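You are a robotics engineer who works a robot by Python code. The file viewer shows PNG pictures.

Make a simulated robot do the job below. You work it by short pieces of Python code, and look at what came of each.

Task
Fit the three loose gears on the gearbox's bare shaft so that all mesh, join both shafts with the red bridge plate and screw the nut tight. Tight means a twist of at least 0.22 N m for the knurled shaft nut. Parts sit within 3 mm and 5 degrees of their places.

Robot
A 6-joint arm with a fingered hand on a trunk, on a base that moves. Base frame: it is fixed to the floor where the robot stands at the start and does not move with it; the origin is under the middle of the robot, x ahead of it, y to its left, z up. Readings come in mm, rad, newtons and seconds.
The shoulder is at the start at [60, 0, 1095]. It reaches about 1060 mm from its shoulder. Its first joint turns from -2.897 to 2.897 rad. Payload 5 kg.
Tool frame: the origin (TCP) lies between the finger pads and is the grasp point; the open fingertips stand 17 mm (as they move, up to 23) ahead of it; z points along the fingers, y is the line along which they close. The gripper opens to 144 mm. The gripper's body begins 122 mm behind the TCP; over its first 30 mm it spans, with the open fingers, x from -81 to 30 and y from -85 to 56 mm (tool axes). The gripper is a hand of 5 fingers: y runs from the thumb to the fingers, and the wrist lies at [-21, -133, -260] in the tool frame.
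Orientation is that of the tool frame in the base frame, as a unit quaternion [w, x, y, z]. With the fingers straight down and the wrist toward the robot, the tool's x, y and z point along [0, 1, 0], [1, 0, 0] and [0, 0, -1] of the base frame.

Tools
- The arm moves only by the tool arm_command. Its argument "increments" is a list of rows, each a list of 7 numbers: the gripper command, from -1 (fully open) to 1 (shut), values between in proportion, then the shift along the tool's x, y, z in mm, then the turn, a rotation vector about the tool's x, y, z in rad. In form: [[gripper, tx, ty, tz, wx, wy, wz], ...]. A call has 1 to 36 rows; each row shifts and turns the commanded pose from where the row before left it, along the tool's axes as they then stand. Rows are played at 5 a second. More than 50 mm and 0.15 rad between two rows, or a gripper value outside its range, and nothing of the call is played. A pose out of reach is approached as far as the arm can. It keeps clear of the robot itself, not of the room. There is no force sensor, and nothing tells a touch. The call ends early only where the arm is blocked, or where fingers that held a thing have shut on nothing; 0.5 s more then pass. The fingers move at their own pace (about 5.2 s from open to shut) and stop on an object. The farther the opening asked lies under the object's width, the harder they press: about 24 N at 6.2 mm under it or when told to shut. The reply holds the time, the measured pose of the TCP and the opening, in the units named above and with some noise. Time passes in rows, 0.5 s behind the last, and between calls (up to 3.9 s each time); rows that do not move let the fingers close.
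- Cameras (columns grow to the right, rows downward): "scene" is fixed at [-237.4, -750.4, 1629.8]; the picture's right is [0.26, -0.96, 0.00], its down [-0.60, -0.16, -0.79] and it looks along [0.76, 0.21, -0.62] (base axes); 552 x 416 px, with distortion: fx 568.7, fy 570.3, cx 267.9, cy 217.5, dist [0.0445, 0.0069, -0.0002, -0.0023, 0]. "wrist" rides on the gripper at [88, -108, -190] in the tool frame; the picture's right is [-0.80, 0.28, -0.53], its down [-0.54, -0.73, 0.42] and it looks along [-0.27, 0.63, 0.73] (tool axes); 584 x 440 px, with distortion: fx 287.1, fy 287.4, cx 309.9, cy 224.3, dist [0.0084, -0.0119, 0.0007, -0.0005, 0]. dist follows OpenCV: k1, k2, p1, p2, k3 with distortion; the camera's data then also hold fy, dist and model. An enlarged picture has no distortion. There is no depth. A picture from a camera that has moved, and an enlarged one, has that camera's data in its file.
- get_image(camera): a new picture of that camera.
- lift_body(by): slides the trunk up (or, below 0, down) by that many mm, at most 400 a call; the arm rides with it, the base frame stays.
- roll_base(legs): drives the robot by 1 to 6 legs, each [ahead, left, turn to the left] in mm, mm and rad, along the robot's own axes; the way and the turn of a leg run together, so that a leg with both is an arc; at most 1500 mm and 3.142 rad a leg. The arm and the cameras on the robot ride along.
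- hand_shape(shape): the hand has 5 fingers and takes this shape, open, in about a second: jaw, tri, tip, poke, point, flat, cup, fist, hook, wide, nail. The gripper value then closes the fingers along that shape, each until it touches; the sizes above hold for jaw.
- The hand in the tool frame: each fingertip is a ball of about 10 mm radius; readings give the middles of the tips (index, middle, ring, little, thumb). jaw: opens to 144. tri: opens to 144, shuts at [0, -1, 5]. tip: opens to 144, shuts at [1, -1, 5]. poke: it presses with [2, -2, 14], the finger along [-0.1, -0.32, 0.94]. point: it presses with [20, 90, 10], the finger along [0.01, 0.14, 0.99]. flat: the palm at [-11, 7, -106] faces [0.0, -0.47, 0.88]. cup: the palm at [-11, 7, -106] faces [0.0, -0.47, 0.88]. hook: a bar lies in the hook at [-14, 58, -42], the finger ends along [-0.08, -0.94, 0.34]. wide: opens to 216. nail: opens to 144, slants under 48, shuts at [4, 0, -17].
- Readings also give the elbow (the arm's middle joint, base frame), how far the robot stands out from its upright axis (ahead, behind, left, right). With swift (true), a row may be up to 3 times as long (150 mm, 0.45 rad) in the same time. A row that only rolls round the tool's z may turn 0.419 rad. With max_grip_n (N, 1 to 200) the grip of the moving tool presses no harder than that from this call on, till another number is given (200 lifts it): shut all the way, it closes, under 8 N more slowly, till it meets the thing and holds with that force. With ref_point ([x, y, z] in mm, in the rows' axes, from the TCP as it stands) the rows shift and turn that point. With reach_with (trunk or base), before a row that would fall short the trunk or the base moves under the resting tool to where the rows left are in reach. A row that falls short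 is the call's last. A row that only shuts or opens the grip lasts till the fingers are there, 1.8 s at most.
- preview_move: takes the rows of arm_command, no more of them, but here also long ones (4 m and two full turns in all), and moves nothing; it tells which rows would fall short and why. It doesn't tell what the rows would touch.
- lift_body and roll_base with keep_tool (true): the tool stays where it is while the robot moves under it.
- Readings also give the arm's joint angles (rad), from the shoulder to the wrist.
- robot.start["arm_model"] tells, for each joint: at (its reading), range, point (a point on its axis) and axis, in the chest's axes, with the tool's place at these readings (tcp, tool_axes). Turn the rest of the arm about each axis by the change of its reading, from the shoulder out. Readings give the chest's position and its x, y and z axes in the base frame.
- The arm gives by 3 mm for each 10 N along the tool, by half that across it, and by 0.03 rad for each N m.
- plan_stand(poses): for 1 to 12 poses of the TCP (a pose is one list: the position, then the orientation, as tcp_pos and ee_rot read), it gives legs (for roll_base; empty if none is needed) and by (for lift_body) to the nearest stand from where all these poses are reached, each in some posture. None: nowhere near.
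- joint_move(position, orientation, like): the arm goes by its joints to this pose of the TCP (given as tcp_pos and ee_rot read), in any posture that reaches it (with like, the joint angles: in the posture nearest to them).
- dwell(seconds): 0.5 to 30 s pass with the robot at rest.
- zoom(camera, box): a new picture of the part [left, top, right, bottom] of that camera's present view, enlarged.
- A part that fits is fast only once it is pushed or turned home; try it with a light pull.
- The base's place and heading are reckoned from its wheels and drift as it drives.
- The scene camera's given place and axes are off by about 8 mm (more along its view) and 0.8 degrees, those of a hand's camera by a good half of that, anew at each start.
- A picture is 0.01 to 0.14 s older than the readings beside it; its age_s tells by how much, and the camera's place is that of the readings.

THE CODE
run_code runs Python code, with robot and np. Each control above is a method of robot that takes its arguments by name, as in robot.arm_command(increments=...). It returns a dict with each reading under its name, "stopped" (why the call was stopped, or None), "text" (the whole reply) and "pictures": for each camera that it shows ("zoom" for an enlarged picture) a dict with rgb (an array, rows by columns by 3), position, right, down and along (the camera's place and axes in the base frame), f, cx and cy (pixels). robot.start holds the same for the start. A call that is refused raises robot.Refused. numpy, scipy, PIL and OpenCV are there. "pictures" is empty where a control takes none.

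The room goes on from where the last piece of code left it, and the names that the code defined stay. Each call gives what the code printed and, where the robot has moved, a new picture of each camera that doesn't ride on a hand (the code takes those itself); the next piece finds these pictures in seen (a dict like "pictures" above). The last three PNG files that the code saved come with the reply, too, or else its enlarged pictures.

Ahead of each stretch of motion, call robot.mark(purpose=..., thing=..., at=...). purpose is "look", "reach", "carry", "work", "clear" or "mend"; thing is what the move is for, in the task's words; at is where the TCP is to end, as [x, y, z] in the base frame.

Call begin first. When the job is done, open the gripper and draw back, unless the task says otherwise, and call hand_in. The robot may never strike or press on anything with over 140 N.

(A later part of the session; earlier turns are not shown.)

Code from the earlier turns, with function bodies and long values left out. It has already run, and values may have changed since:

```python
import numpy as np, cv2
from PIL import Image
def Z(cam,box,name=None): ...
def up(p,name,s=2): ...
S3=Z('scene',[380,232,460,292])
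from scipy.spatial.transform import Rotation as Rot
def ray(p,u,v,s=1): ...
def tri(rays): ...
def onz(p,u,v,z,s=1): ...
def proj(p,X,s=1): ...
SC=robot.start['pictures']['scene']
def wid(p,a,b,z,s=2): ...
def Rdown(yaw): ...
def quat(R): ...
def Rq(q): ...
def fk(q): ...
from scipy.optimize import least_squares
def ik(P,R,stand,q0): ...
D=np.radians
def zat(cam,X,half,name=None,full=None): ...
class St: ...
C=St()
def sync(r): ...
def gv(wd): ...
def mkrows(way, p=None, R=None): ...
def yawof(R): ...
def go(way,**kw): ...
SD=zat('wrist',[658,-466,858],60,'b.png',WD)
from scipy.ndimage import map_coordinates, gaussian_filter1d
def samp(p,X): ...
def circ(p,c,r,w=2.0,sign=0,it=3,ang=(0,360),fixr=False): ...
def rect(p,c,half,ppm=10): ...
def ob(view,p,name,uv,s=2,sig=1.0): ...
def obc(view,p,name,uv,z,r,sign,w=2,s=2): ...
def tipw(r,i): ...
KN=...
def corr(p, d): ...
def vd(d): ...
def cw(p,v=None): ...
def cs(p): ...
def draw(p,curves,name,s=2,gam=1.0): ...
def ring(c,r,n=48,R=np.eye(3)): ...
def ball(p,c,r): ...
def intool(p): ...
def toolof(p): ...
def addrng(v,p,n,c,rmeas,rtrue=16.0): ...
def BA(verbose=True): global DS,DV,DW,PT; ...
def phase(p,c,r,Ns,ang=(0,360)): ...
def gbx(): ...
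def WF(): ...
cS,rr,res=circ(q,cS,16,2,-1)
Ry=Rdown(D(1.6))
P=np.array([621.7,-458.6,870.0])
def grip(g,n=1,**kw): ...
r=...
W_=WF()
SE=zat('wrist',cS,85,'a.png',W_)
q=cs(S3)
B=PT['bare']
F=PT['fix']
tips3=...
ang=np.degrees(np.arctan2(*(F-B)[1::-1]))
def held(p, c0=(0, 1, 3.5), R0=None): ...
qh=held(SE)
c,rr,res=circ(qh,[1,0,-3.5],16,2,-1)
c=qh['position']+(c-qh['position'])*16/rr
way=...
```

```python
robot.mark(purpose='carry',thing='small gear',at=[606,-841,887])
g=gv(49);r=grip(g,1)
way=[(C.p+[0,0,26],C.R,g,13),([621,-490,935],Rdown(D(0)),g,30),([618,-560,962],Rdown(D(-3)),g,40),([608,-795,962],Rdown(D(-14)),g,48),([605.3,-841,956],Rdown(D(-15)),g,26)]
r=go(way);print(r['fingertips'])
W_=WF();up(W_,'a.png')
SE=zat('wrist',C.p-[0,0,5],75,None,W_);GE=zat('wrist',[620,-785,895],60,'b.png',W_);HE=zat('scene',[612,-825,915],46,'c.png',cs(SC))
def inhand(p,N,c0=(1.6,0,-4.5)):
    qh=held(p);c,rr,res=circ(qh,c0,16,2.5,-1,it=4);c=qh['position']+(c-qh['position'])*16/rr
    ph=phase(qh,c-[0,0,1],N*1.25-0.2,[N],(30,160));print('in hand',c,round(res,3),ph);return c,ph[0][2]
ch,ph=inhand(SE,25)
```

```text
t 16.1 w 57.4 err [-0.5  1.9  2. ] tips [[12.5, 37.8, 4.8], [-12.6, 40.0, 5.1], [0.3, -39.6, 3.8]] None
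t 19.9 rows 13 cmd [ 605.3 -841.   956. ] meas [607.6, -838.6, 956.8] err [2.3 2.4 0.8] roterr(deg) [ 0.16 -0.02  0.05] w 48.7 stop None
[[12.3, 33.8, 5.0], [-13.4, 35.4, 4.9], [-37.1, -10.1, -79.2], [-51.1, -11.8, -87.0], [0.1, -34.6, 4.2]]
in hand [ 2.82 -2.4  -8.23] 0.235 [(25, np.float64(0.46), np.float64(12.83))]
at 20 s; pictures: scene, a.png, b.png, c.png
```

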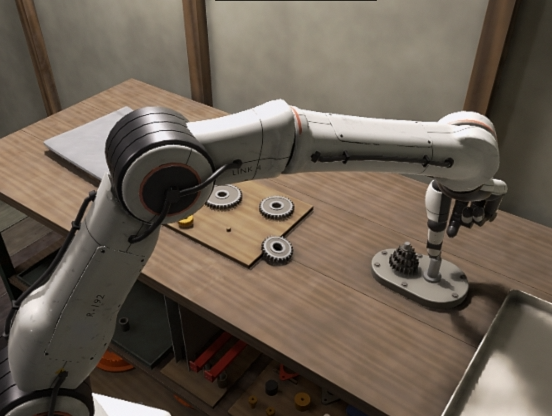

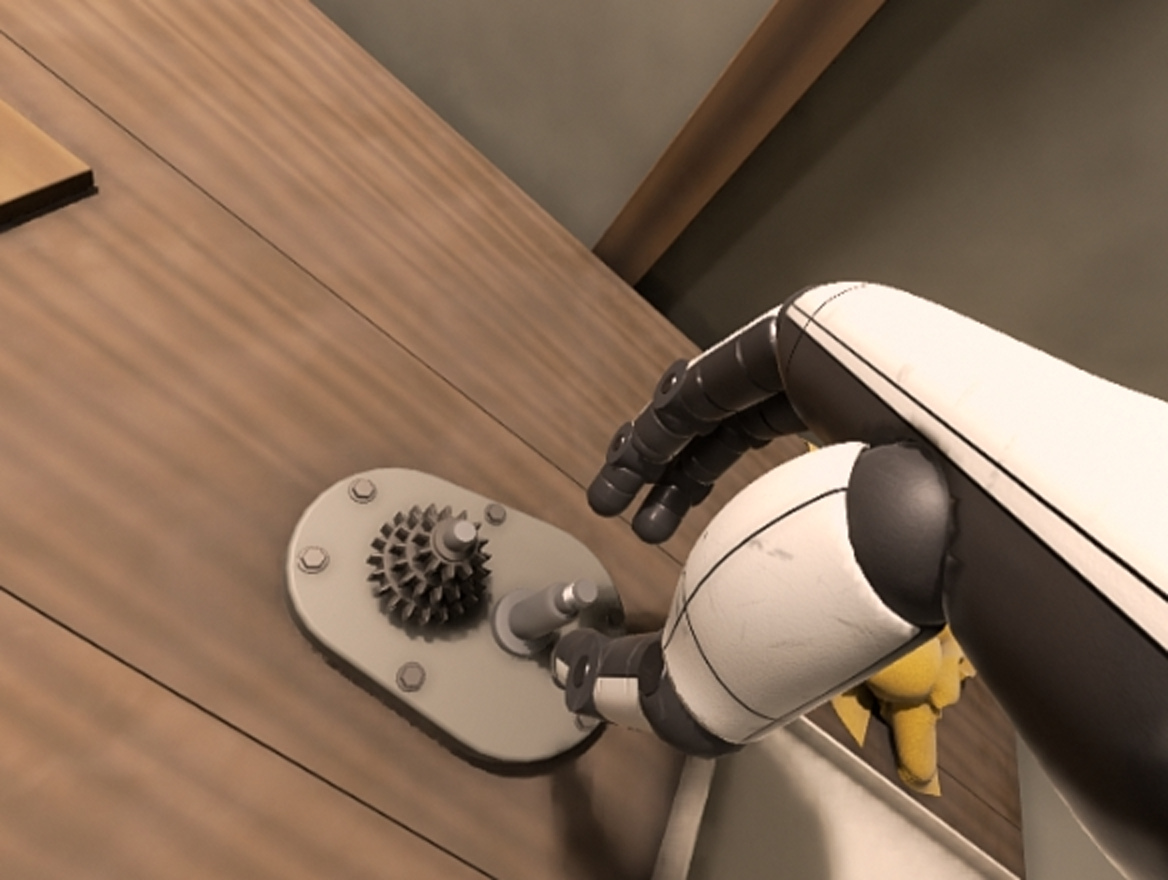

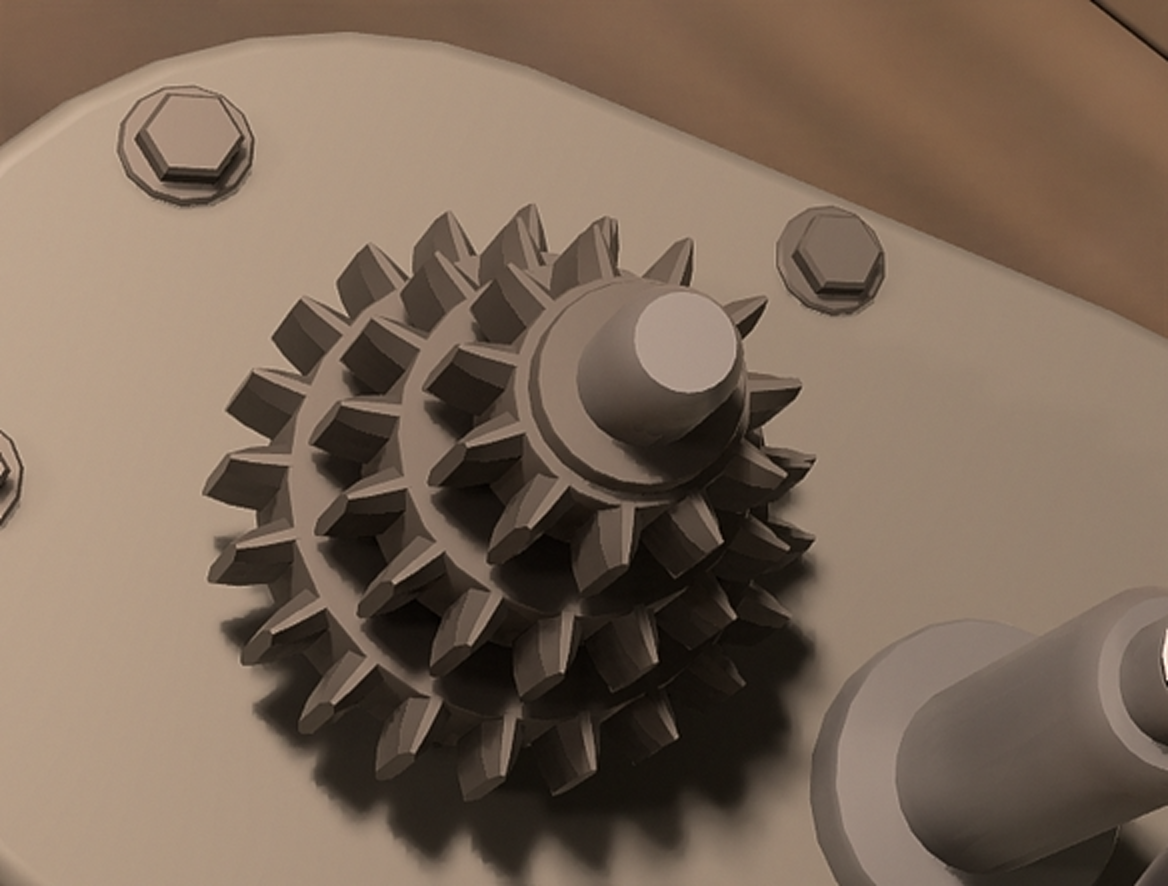

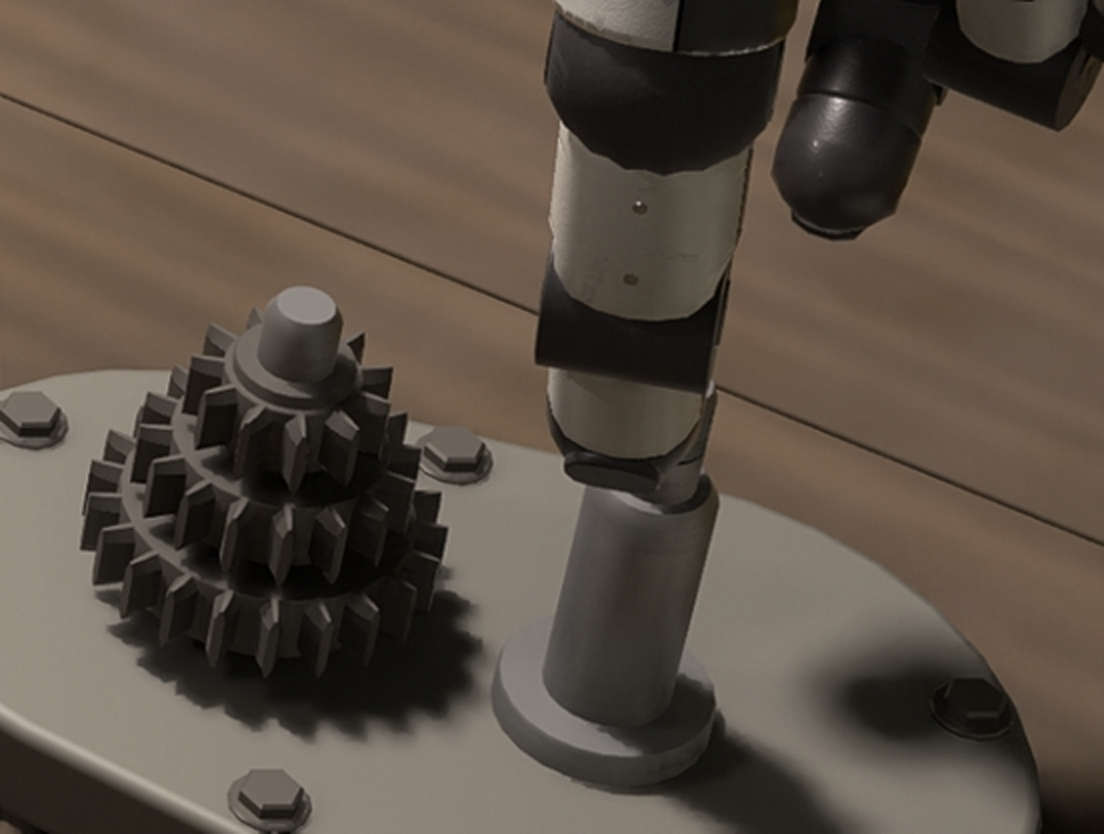

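```python
WE=W_;rE=r
GE2=zat('wrist',PT['bare']-[0,0,25],60,'a.png',WE)
GE3=zat('wrist',(PT['b2']+PT['b3'])/2,60,'b.png',WE)
SS=Z('scene',[232,215,324,284]);up(SS,'c.png')
```

```text
at 20 s; pictures: a.png, b.png, c.png
```

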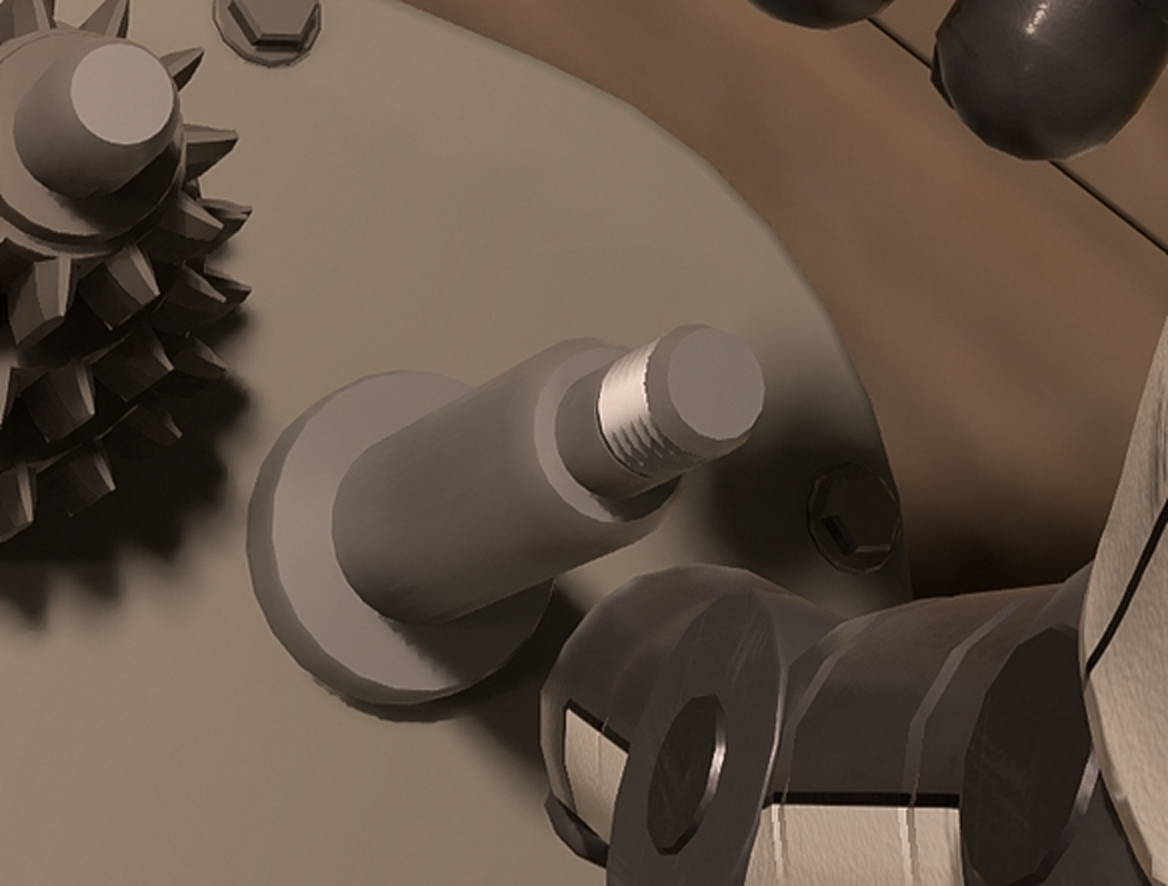

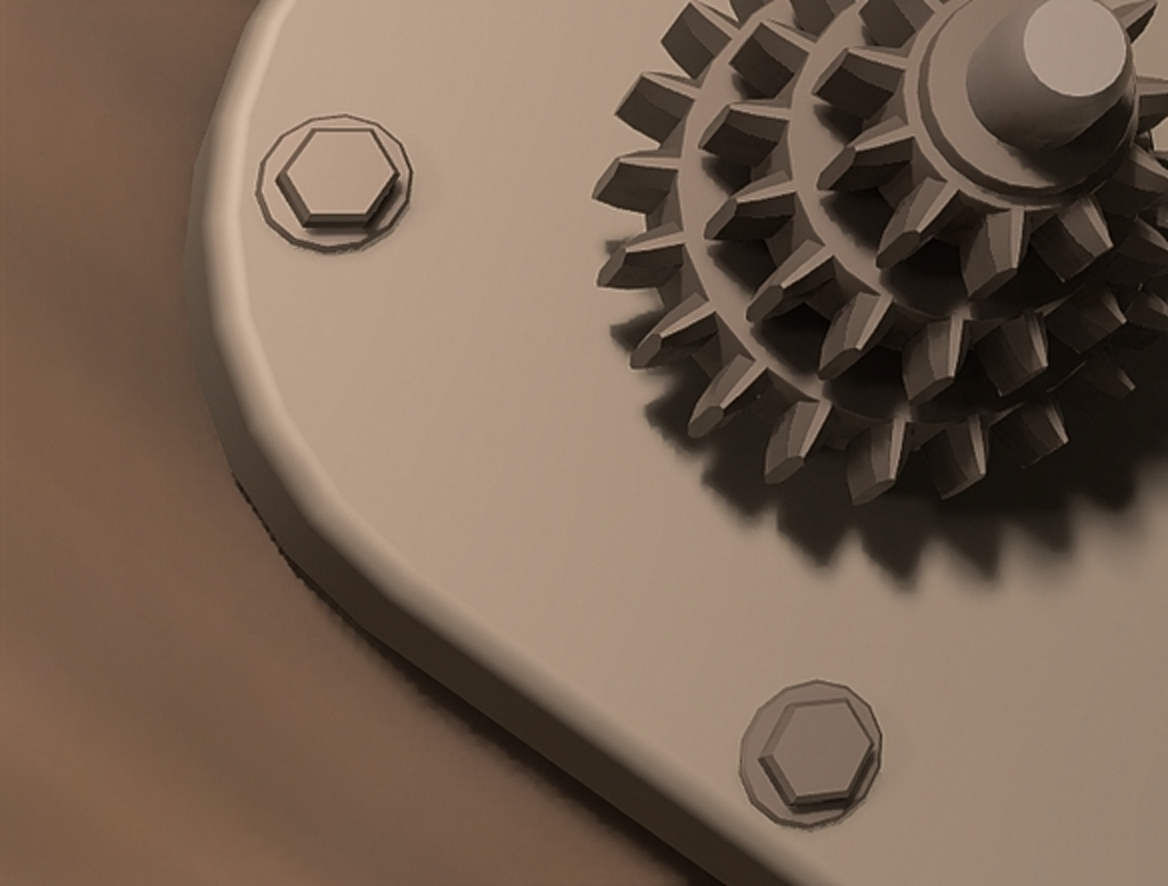

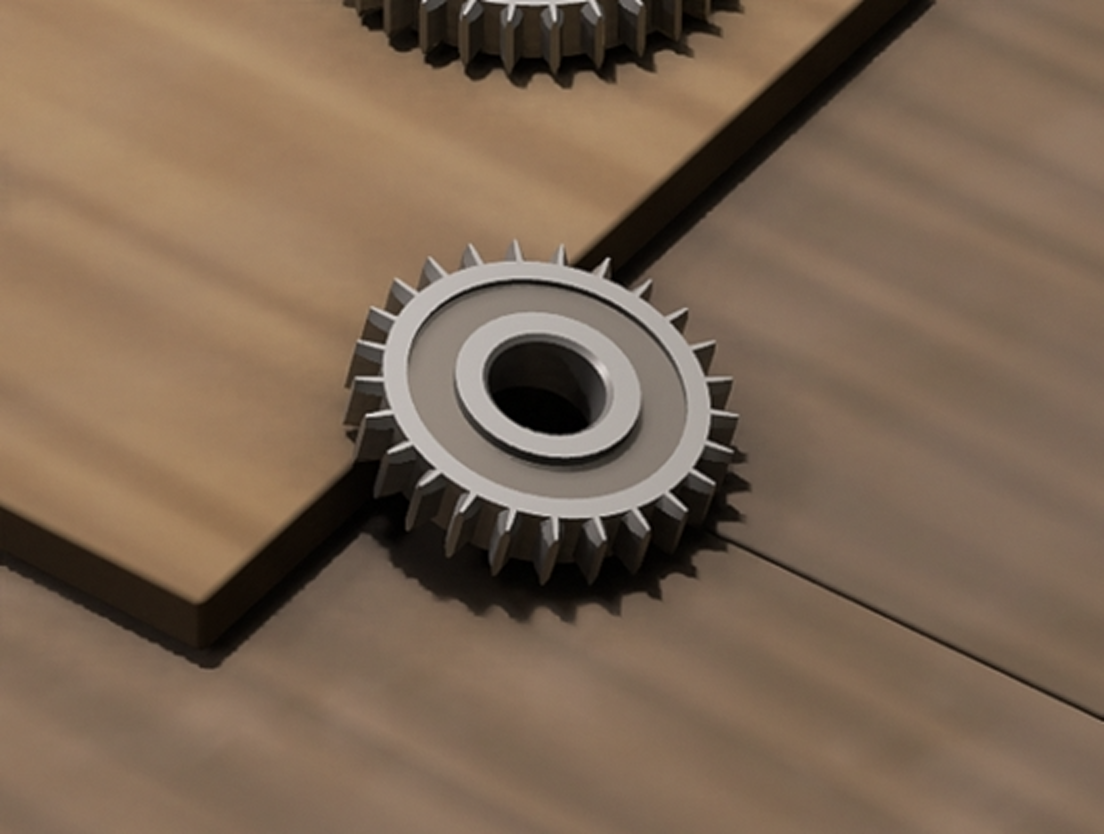

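```python
ob('E',GE2,'bare',(715,384));ob('E',GE,'fix',(686,341));ob('E',GE,'b1',(194,131));ob('E',GE3,'b2',(341,172));ob('E',GE3,'b3',(822,747));ob('E',GE,'b6',(837,250));ob('scene',S3,'b6',(549,316));ob('E',GE2,'b5',(865,511),2,2)
KN.append((HE,tipw(rE,1),(838,168)))
BA();B=PT['bare'];F=PT['fix'];ang=np.degrees(np.arctan2(*(F-B)[1::-1]));print('line',ang,np.linalg.norm((F-B)[:2]))
def inframe(p,o,R):
    q=dict(p);q['position']=R.T@(p['position']-o)
    for k in ('right','down','along'): q[k]=R.T@p[k]
    return q
def fitgear(p,uvs,N,c0,rt=None,ks=None):
    rt=rt or N*1.25+2.0;ks=np.arange(len(uvs)) if ks is None else np.array(ks)
    def f(x):
        R=Rot.from_rotvec([x[3],x[4],0]).as_matrix();t=x[5]-ks*2*np.pi/N
        return (proj(p,x[:3]+(rt*np.c_[np.cos(t),np.sin(t),0*t])@R.T,2)-np.array(uvs)).ravel()
    s=min([least_squares(f,[*c0,0.1,0,a0],x_scale=[1,1,1,.02,.02,.02]) for a0 in (0,2,4)],key=lambda s:s.cost)
    print('centre',s.x[:3],'tilt',np.degrees(s.x[3:5]),'phase',np.degrees(s.x[5])%(360/N),'rms',np.sqrt(np.mean(s.fun**2)))
    return s.x
uvD=[(560,132),(636,142),(708,171),(771,217),(823,279),(865,350),(892,432),(904,517),(897,602),(872,683),(828,753),(767,810),(532,846),(449,808),(376,747),(318,666),(281,573),(267,477),(276,382),(306,297),(354,226),(416,174),(486,142)]
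fitgear(cw(SD,'D'),uvD,25,PT['S'],ks=list(range(12))+list(range(14,25)))
uvS=[(515,239),(563,243),(609,257),(651,279),(687,308),(715,341),(732,377),(738,414),(732,450),(714,482),(686,510),(647,530),(603,540),(555,543),(506,535),(459,516),(419,490),(387,459),(365,422),(354,384),(356,344),(369,309),(393,279),(428,257),(470,244)]
xs=fitgear(cs(SS),uvS,25,[620,-530,858])
q=cw(GE,'E')
for N,z in ((21,881),(16,895),(11,909)):
    z=z+B[2]-930.5
    print(N,phase(q,[F[0],F[1],z],N*1.25,[N],(70,200)),circ(q,[F[0],F[1],z],N*1.25-3,0.8,-1,ang=(70,170),fixr=True))
Image.fromarray(np.hstack([rect(q,[F[0],F[1],z+B[2]-930.5],32,8) for z in (881,895,909)])).save('a.png')
```

```text
cost 19.818951962943878 120
wrist [-0.13 -0.46 -0.31] [0.01 0.22 0.05] sd [0.51 0.51 0.63] [0.09 0.1  0.09]
scene [-8.98 -0.88  9.98] [0.06 0.33 0.49]
A [ 0.12 -0.34  0.07] [0.05 0.03 0.03]
B [-0.36  0.02  0.01] [-0.   -0.13 -0.09]
C [ 0.32  0.03 -0.11] [-0.02  0.11  0.03]
D [ 0.21  0.31 -0.22] [-0.01 -0.02 -0.04]
E [-0.45 -0.27  0.04] [0.01 0.01 0.07]
w0 [-1.52 -2.14 -0.6 ] [-0.02  0.07  0.06]
L [ 756.17 -370.96  867.34] [0.67 0.48 0.65]
M [ 746.57 -500.71  867.32] [0.67 0.42 0.65]
S [ 653.09 -465.63  867.3 ] [0.53 0.4  0.64]
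b1 [ 654.13 -746.99  863.95] [0.72 0.4  0.75]
b2 [ 615.17 -736.67  863.95] [0.66 0.39 0.75]
b3 [ 573.52 -792.02  863.98] [0.61 0.4  0.75]
b4 [ 567.59 -883.44  863.95] [0.86 0.54 0.76]
b5 [ 622.02 -897.91  863.95] [0.79 0.53 0.76]
b6 [ 662.54 -815.34  863.87] [0.91 0.51 1.18]
bare [ 607.62 -841.34  930.17] [0.65 0.42 0.75]
c1 [ 676.02 -193.4   852.34] [1.41 0.84 0.88]
c2 [ 900.32 -279.55  852.34] [1.64 0.83 0.89]
c3 [ 782.71 -577.05  852.34] [1.31 0.52 0.89]
c4 [ 559.8  -490.53  852.34] [0.87 0.49 0.88]
fix [ 622.64 -785.77  921.24] [0.68 0.38 0.78]
h1 [ 719.8  -247.78  862.59] [0.96 0.67 1.05]
h2 [ 772.2  -271.53  862.59] [1.09 0.62 1.06]
nut [ 652.1  -321.98  869.38] [0.68 0.48 0.95]
peg [ 651.81 -419.31  860.67] [0.59 0.44 0.77]
line 74.87722977343279 57.559714746042886
centre [ 652.94 -465.45  866.74] tilt [0.39 0.24] phase 2.086633479104597 rms 0.8895447276979077
centre [ 619.56 -534.7   858.86] tilt [11.7  -6.31] phase 9.979058474436803 rms 0.956972229525209
21 [(21, np.float64(0.75), np.float64(14.29))] (array([ 622.36, -785.6 ,  880.67]), 23.25, np.float64(0.05468471663662022))
16 [(16, np.float64(0.71), np.float64(7.44))] (array([ 622.32, -785.57,  894.67]), 17.0, np.float64(0.05110660300887204))
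11 [(11, np.float64(0.59), np.float64(26.0))] (array([ 622.26, -785.56,  908.67]), 10.75, np.float64(0.03459976802235154))
at 20 s; pictures: a.png
```

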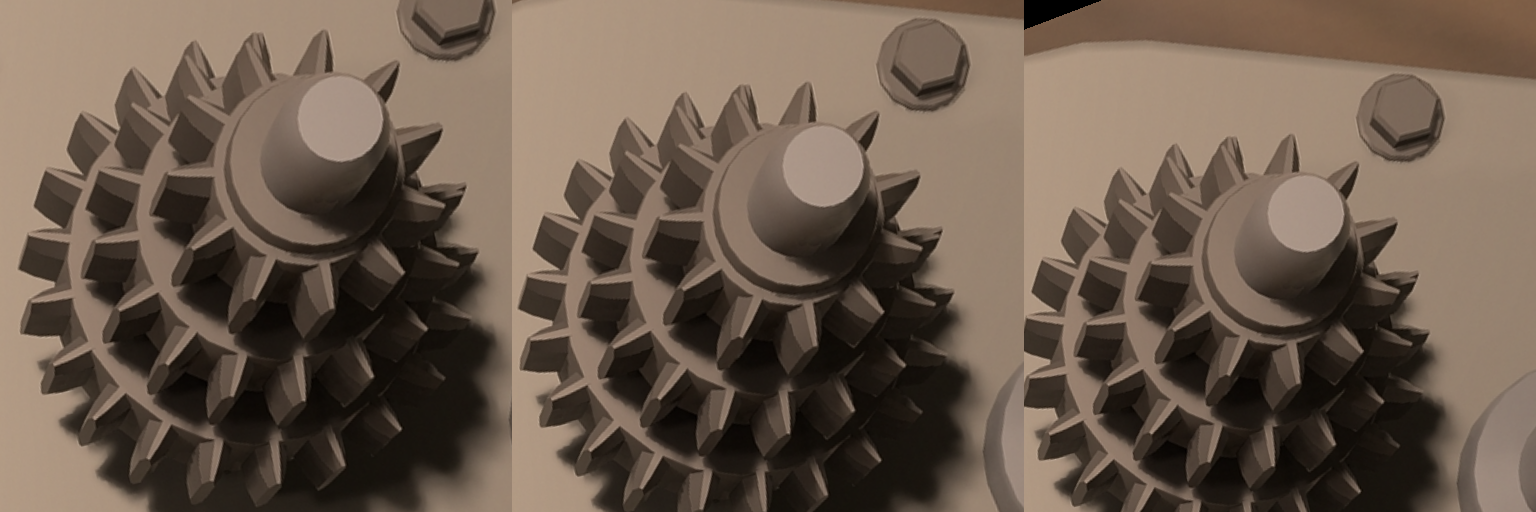

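```python
C.p=C.p+[0.5,2.0,0.3]
Rt=Rot.from_rotvec(D([12.2,-5.3,0])).as_matrix();n=Rt[:,2];cG=np.array([618.6,-535,860])+n
Rg=Rt@Rdown(D(-28))
robot.mark(purpose='mend',thing='small gear',at=cG.tolist())
r=go([([607,-775,965],Rdown(D(-17)),gv(82),35),([614,-590,935],Rot.from_rotvec(D([9,-4,0])).as_matrix()@Rdown(D(-25)),gv(82),48),(cG+30*n,Rg,gv(82),24)])
W_=WF();SF=zat('wrist',cG,65,'a.png',W_);HF=Z('scene',[232,215,324,284]);up(HF,'b.png');print(r['fingertips'])
```

```text
t 22.3 rows 9 cmd [ 615.76 -541.54  890.17] meas [618.1, -540.6, 891.1] err [2.34 0.94 0.93] roterr(deg) [ 0.16  0.13 -0.01] w 79.7 stop None
[[12.5, 50.2, 4.9], [-13.2, 50.7, 5.5], [-37.1, -10.1, -79.2], [-51.1, -11.8, -87.0], [-0.1, -52.4, 4.4]]
at 22 s; pictures: scene, a.png, b.png
```

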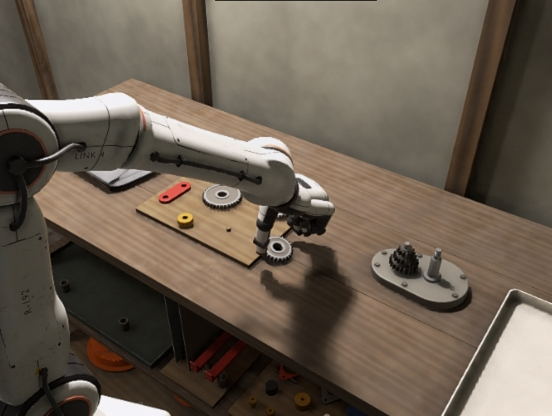

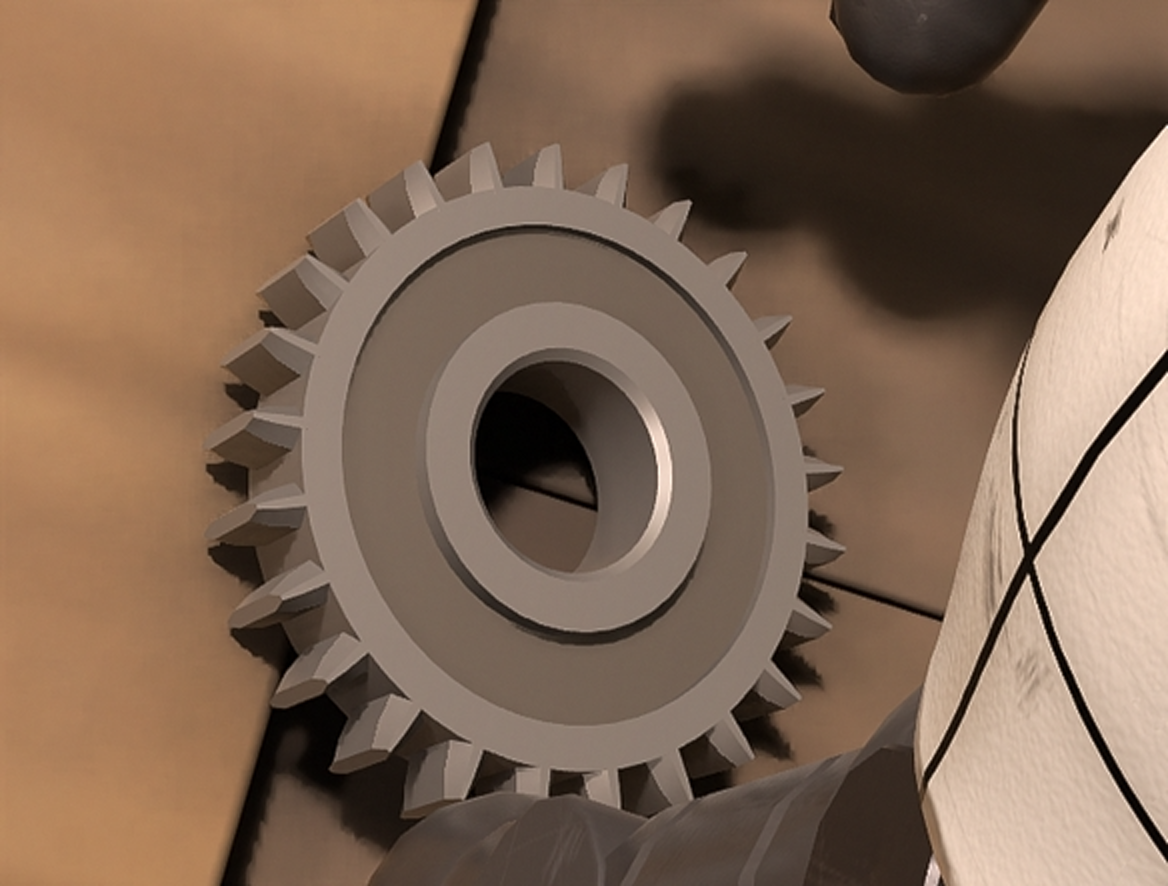

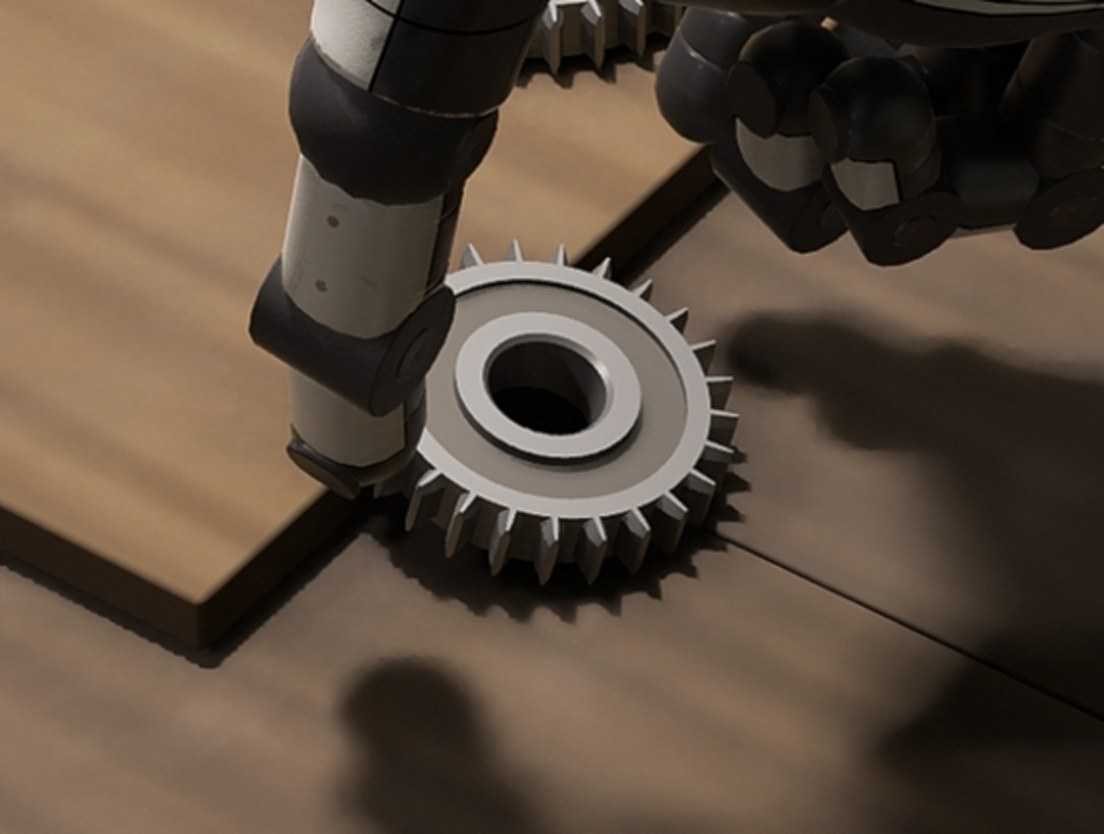

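```python
uvF=[(489,141),(559,144),(628,164),(691,200),(746,252),(792,317),(824,390),(843,469),(846,549),(831,628),(801,699),(753,759),(692,802),(465,799),(391,755),(328,693),(280,602),(255,509),(252,416),(271,329),(308,255),(360,198),(422,160)]
x=fitgear(cw(SF),uvF,25,[620,-530,858],ks=list(range(13))+list(range(15,25)))
def fitcircles(p,c,circles,R=np.eye(3),w=2.0,it=5,prior=30):
    # circles: (dx,dy,dz,r,sign,ang0,ang1) in the part's frame; 5-dof fit
    c=np.array(c,float)
    for k in range(it):
        Ds=[];Ms=[]
        for dx,dy,dz,rad,sg,a0,a1 in circles:
            th=np.radians(np.arange(a0,a1,2.));e=np.c_[np.cos(th),np.sin(th),0*th]@R.T;o=c+R@[dx,dy,dz]
            rr=rad+np.linspace(-w,w,81);I=samp(p,o+e[:,None,:]*rr[None,:,None])
            G=gaussian_filter1d(I,max(1.5,0.1/(rr[1]-rr[0])),axis=1,order=1)/(rr[1]-rr[0])
            gg=np.linalg.norm(G,axis=2) if sg==0 else sg*G.mean(2)
            ok=~np.isnan(gg).any(1);gg=np.nan_to_num(gg);j=gg.argmax(1);ok&=(gg.max(1)>15)&(j>1)&(j<79)
            Ds.append((o+e*rr[j][:,None])[ok]-p['position']);Ms.append(np.tile([dx,dy,dz,rad],(ok.sum(),1)))
        Dd=np.vstack(Ds);M=np.vstack(Ms)
        def f(x):
            R2=R@Rot.from_rotvec([x[3],x[4],0]).as_matrix();o=R2.T@(p['position']-x[:3]);d=Dd@R2
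            X=o+d*((M[:,2]-o[2])/d[:,2])[:,None]
            return np.r_[np.linalg.norm(X[:,:2]-M[:,:2],axis=1)-M[:,3],x[3:]*0.5]
        s=least_squares(f,[*c,0,0],loss='cauchy',f_scale=max(0.06,w*0.1),x_scale=[1,1,1,.02,.02])
        c=s.x[:3];R=R@Rot.from_rotvec([s.x[3],s.x[4],0]).as_matrix();w=max(0.5,w*0.65)
    return c,R,np.median(abs(s.fun))
def gearpose(p,c,N,R=np.eye(3),a0=0,w=2.0,name=None):
    c,R,res=fitcircles(p,c,[(0,0,0,16,-1,0,360),(0,0,-1,N*1.25-7,1,0,360),(0,0,-1,N*1.25-2.95,-1,0,360)],R,w)
    ph=phase(inframe(p,c,R),[0,0,-1],N*1.25-0.3,[N],(a0+40,a0+165))[0]
    print('gear',c,'tilt',np.degrees(Rot.from_matrix(R).as_rotvec()[:2]),'res',round(res,3),'phase',float(ph[2]),'q',float(ph[1]))
    if name:
        t=np.radians(ph[2]+np.arange(N)*360/N)
        draw(p,[ring(c,16,48,R),ring(c-R[:,2],N*1.25-7,48,R),c+np.c_[(N*1.25+2)*np.cos(t),(N*1.25+2)*np.sin(t),-1+0*t]@R.T],name,gam=0.8)
    return c,R,ph[2]
gearpose(cw(SD,'D'),PT['S'],25)
cG,RG,_=gearpose(cw(SF),x[:3]+n,25,Rt,-28,name='a.png');print(toolof(SF)[0])
ch,Rh,ph=gearpose(held(SF),Rdown(0)@toolof(SF)[1].T@(cG-toolof(SF)[0]),25)
```

```text
centre [ 616.83 -534.36  860.3 ] tilt [13.12 -5.7 ] phase 10.385775026719376 rms 1.6389762839545567
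gear [ 652.82 -465.21  868.15] tilt [ 0.14 -0.01] res 0.025 phase 2.14 q 0.85
gear [ 616.98 -534.57  860.97] tilt [12.69 -5.01] res 0.025 phase 10.25 q 0.51
[ 617.02 -539.33  890.69]
gear [ -1.6   -2.76 -29.94] tilt [0.32 0.3 ] res 0.025 phase 9.58 q 0.51
at 22 s; pictures: a.png
```

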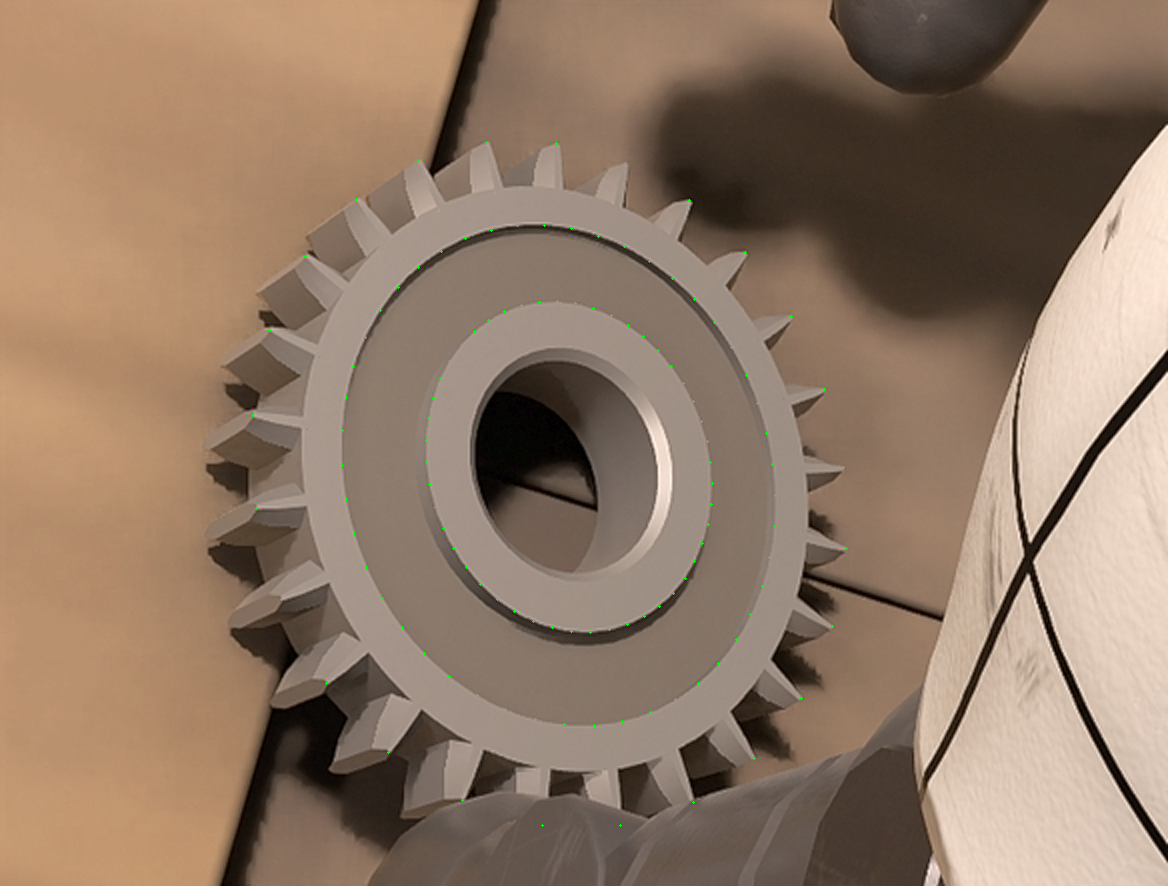

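```python
def gearpose(p,c,N,R=np.eye(3),a0=0,w=2.0,name=None):
    c,R,res=fitcircles(p,c,[(0,0,0,16,-1,0,360),(0,0,-1,N*1.25-6.87,1,0,360),(0,0,-1,N*1.25-2.87,-1,0,360)],R,w)
    ph=phase(inframe(p,c,R),[0,0,-1],N*1.25-0.3,[N],(a0+40,a0+165))[0]
    print('gear',c,'tilt',np.degrees(Rot.from_matrix(R).as_rotvec()[:2]),'res',round(res,3),'phase',float(ph[2]),'q',float(ph[1]))
    if name:
        t=np.radians(ph[2]+np.arange(N)*360/N)
        draw(p,[ring(c,16,48,R),ring(c-R[:,2],N*1.25-6.87,48,R),c+np.c_[(N*1.25+2)*np.cos(t),(N*1.25+2)*np.sin(t),-1+0*t]@R.T],name,gam=0.8)
    return c,R,ph[2]
def H2W(v,R=None): return (C.R if R is None else R)@Rdown(0).T@np.array(v,float)
P=C.p+H2W([-2.3,-3.0,-30.7])
robot.mark(purpose='mend',thing='small gear',at=P.tolist())
r=go([(P+H2W([0,0,17]),C.R,gv(80),14),(P,C.R,gv(80),6)])
e=np.array(r['tcp_pos'])-C.p
if e[2]<3.5:
    g=gv(46);r=grip(g,2)
    W_=WF();SE=zat('wrist',C.p,75,None,W_);gearpose(held(SE),[1,0,-1],25,w=3)
    if r['width']>54:
        robot.mark(purpose='carry',thing='small gear',at=[607,-841,883])
        r=go([(C.p+H2W([0,0,8]),C.R,g,8),(C.p+[0,-12,32],Rot.from_rotvec(D([7,-3,0])).as_matrix()@Rdown(D(-27)),g,13)]);print(r['fingertips'])
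W_=WF();SE=zat('wrist',C.p,75,None,W_);ch,Rh,ph=gearpose(held(SE),[1,0,-1],25,w=3,name='a.png');HE=zat('scene',C.p,46,'b.png',cs(SC))
```

```text
t 23.8 rows 5 cmd [ 615.16 -536.56  859.65] meas [614.9, -536.6, 861.6] err [-0.26 -0.04  1.95] roterr(deg) [ 0.12 -0.03 -0.03] w 80.2 stop None
t 25.3 w 56.8 err [-0.06 -0.04  1.85] tips [[12.1, 39.3, 5.8], [-13.6, 39.2, 5.5], [0.1, -40.7, 3.9]] None
gear [ 0.82  1.44 -0.63] tilt [0.4  0.76] res 0.039 phase 9.46 q 0.4
t 27.4 rows 5 cmd [ 615.16 -548.56  891.65] meas [616.5, -548.9, 892.5] err [ 1.34 -0.34  0.85] roterr(deg) [ 0.1  -0.05  0.21] w 56.4 stop None
[[12.1, 39.3, 5.8], [-13.6, 39.2, 5.5], [-36.4, -7.4, -93.1], [-52.9, -8.8, -100.5], [0.1, -40.7, 3.9]]
gear [ 0.72  1.53 -0.78] tilt [-0.24  0.81] res 0.038 phase 9.51 q 0.5
at 27 s; pictures: scene, a.png, b.png
```

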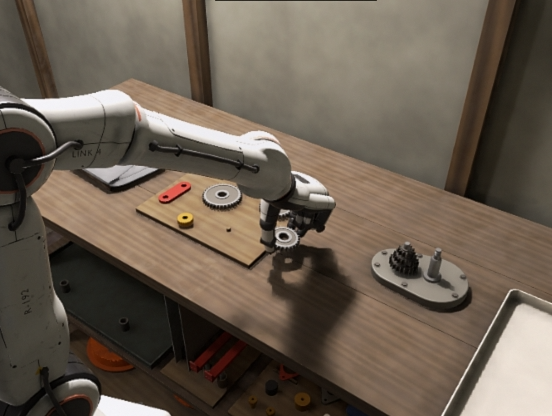

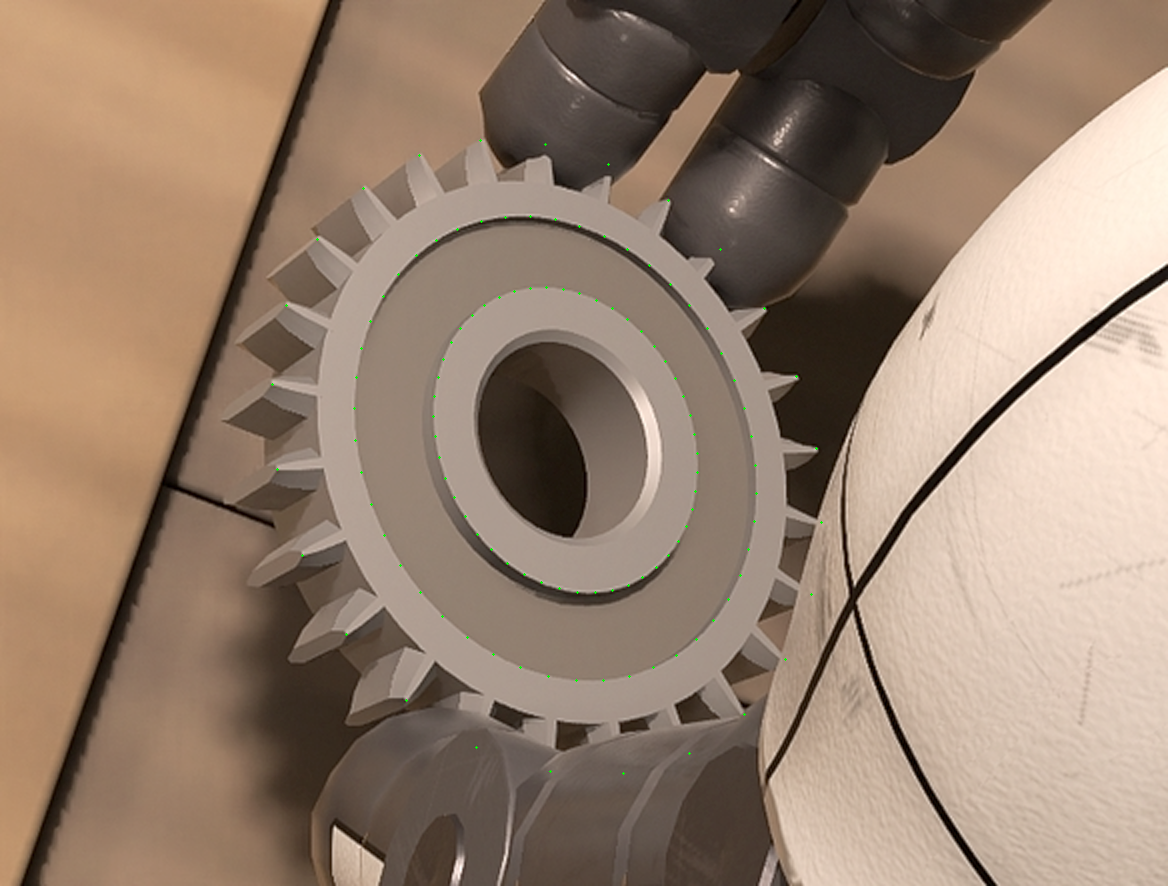

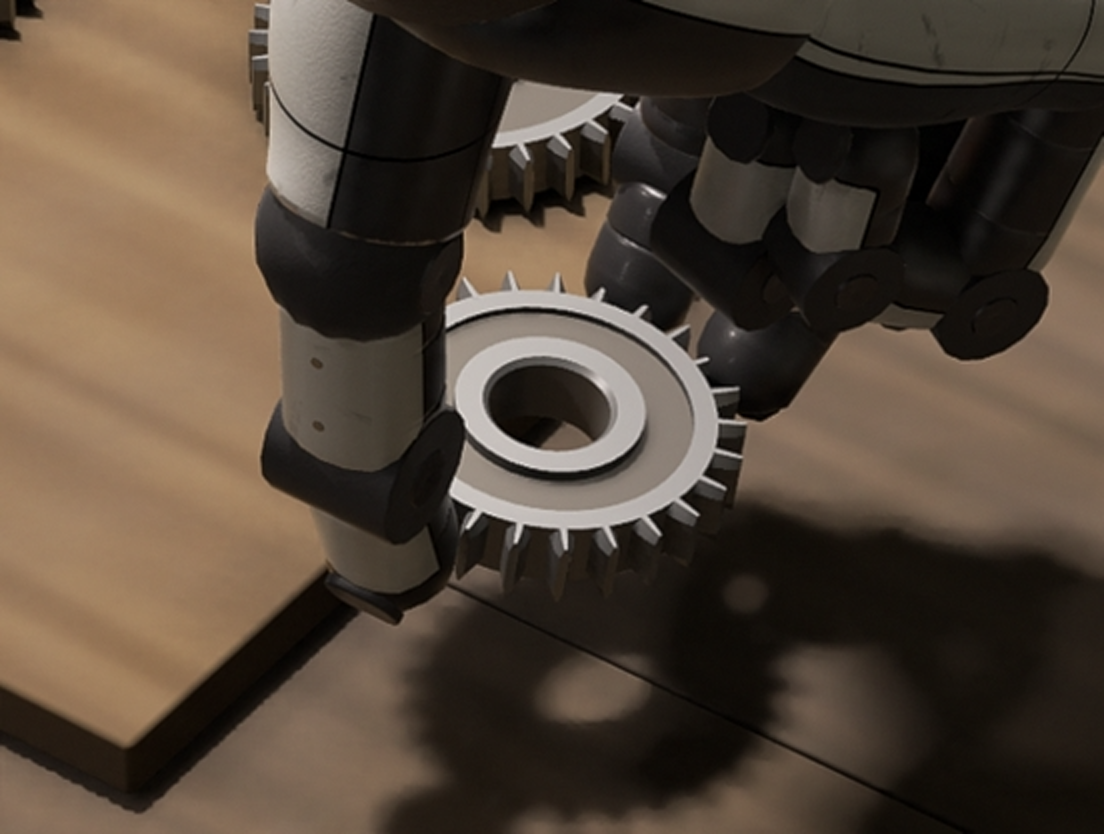

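```python
def pose_for(cw_,yaw,ch,Rh):
    Rw=Rot.from_euler('z',yaw,degrees=True).as_matrix()@Rh.T
    return np.array(cw_,float)-Rw@ch,Rw@Rdown(0)
def meshyaw(ph,N,near=-15,target=74.9):
    pt=360/N;y=target-ph-pt/2;return y-pt*round((y-near)/pt)
yw=meshyaw(ph,25);P,Rp=pose_for([B[0],B[1],951],yw,ch,Rh);OFF=np.array([1.8,0.2,0.7]);print(yw,P)
robot.mark(purpose='carry',thing='small gear',at=[P[0],P[1],883])
r=go([([614,-600,935],Rot.from_rotvec(D([2,-1,0])).as_matrix()@Rdown(D(-24)),g,25),([609,-730,960],Rdown(D(-17)),g,36),(P-OFF+[0,24,5],Rp,g,30),(P-OFF,Rp,g,13)])
def lookgb(N,ch,names=('a.png','b.png','c.png')):
    W_=WF();SE=zat('wrist',C.p,75*N/25,None,W_);ch,Rh,ph=gearpose(held(SE),ch,N,w=2.5,name=names[0])
    GE=zat('wrist',[620,-780,895],60,None,W_);q=cw(GE);f,rr,res=circ(q,F,4.3,2,-1,it=4);print('fix pin seen at',f,f-F,round(rr,2),round(res,3))
    tp,Rt_=toolof(SE);cg=tp+H2W(ch,Rt_);print('tool(cam)',tp,'gear world',cg,'rel. shaft',cg-B-(f-F),'yaw',yawof(Rt_))
    up(GE,names[1]);HE=zat('scene',[612,-825,(cg[2]+885)/2],46,names[2],cs(SC))
    return ch,Rh,ph,cg-(f-F),HE
ch,Rh,ph,cg,HE=lookgb(25,ch)
gearpose(cs(HE),cg,25,w=2)
```

```text
-13.810000000000002 [ 606.54 -842.65  951.77]
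t 31.0 rows 12 cmd [ 604.74 -842.85  951.07] meas [606.5, -845.0, 952.5] err [ 1.76 -2.15  1.43] roterr(deg) [ 0.03  0.02 -0.25] w 55.8 stop None
gear [ 0.62  1.4  -0.77] tilt [-0.06  0.82] res 0.038 phase 10.64 q 0.52
fix pin seen at [ 622.17 -786.27  921.24] [-0.47 -0.5   0.  ] 4.5 0.017
tool(cam) [ 605.72 -845.09  951.45] gear world [ 606.68 -843.88  950.69] rel. shaft [-0.47 -2.05 20.51] yaw -14.193464552583443
gear [ 605.78 -843.4   951.75] tilt [0.06 0.13] res 0.063 phase 11.09 q 0.48
at 31 s; pictures: scene, a.png, b.png, c.png
```

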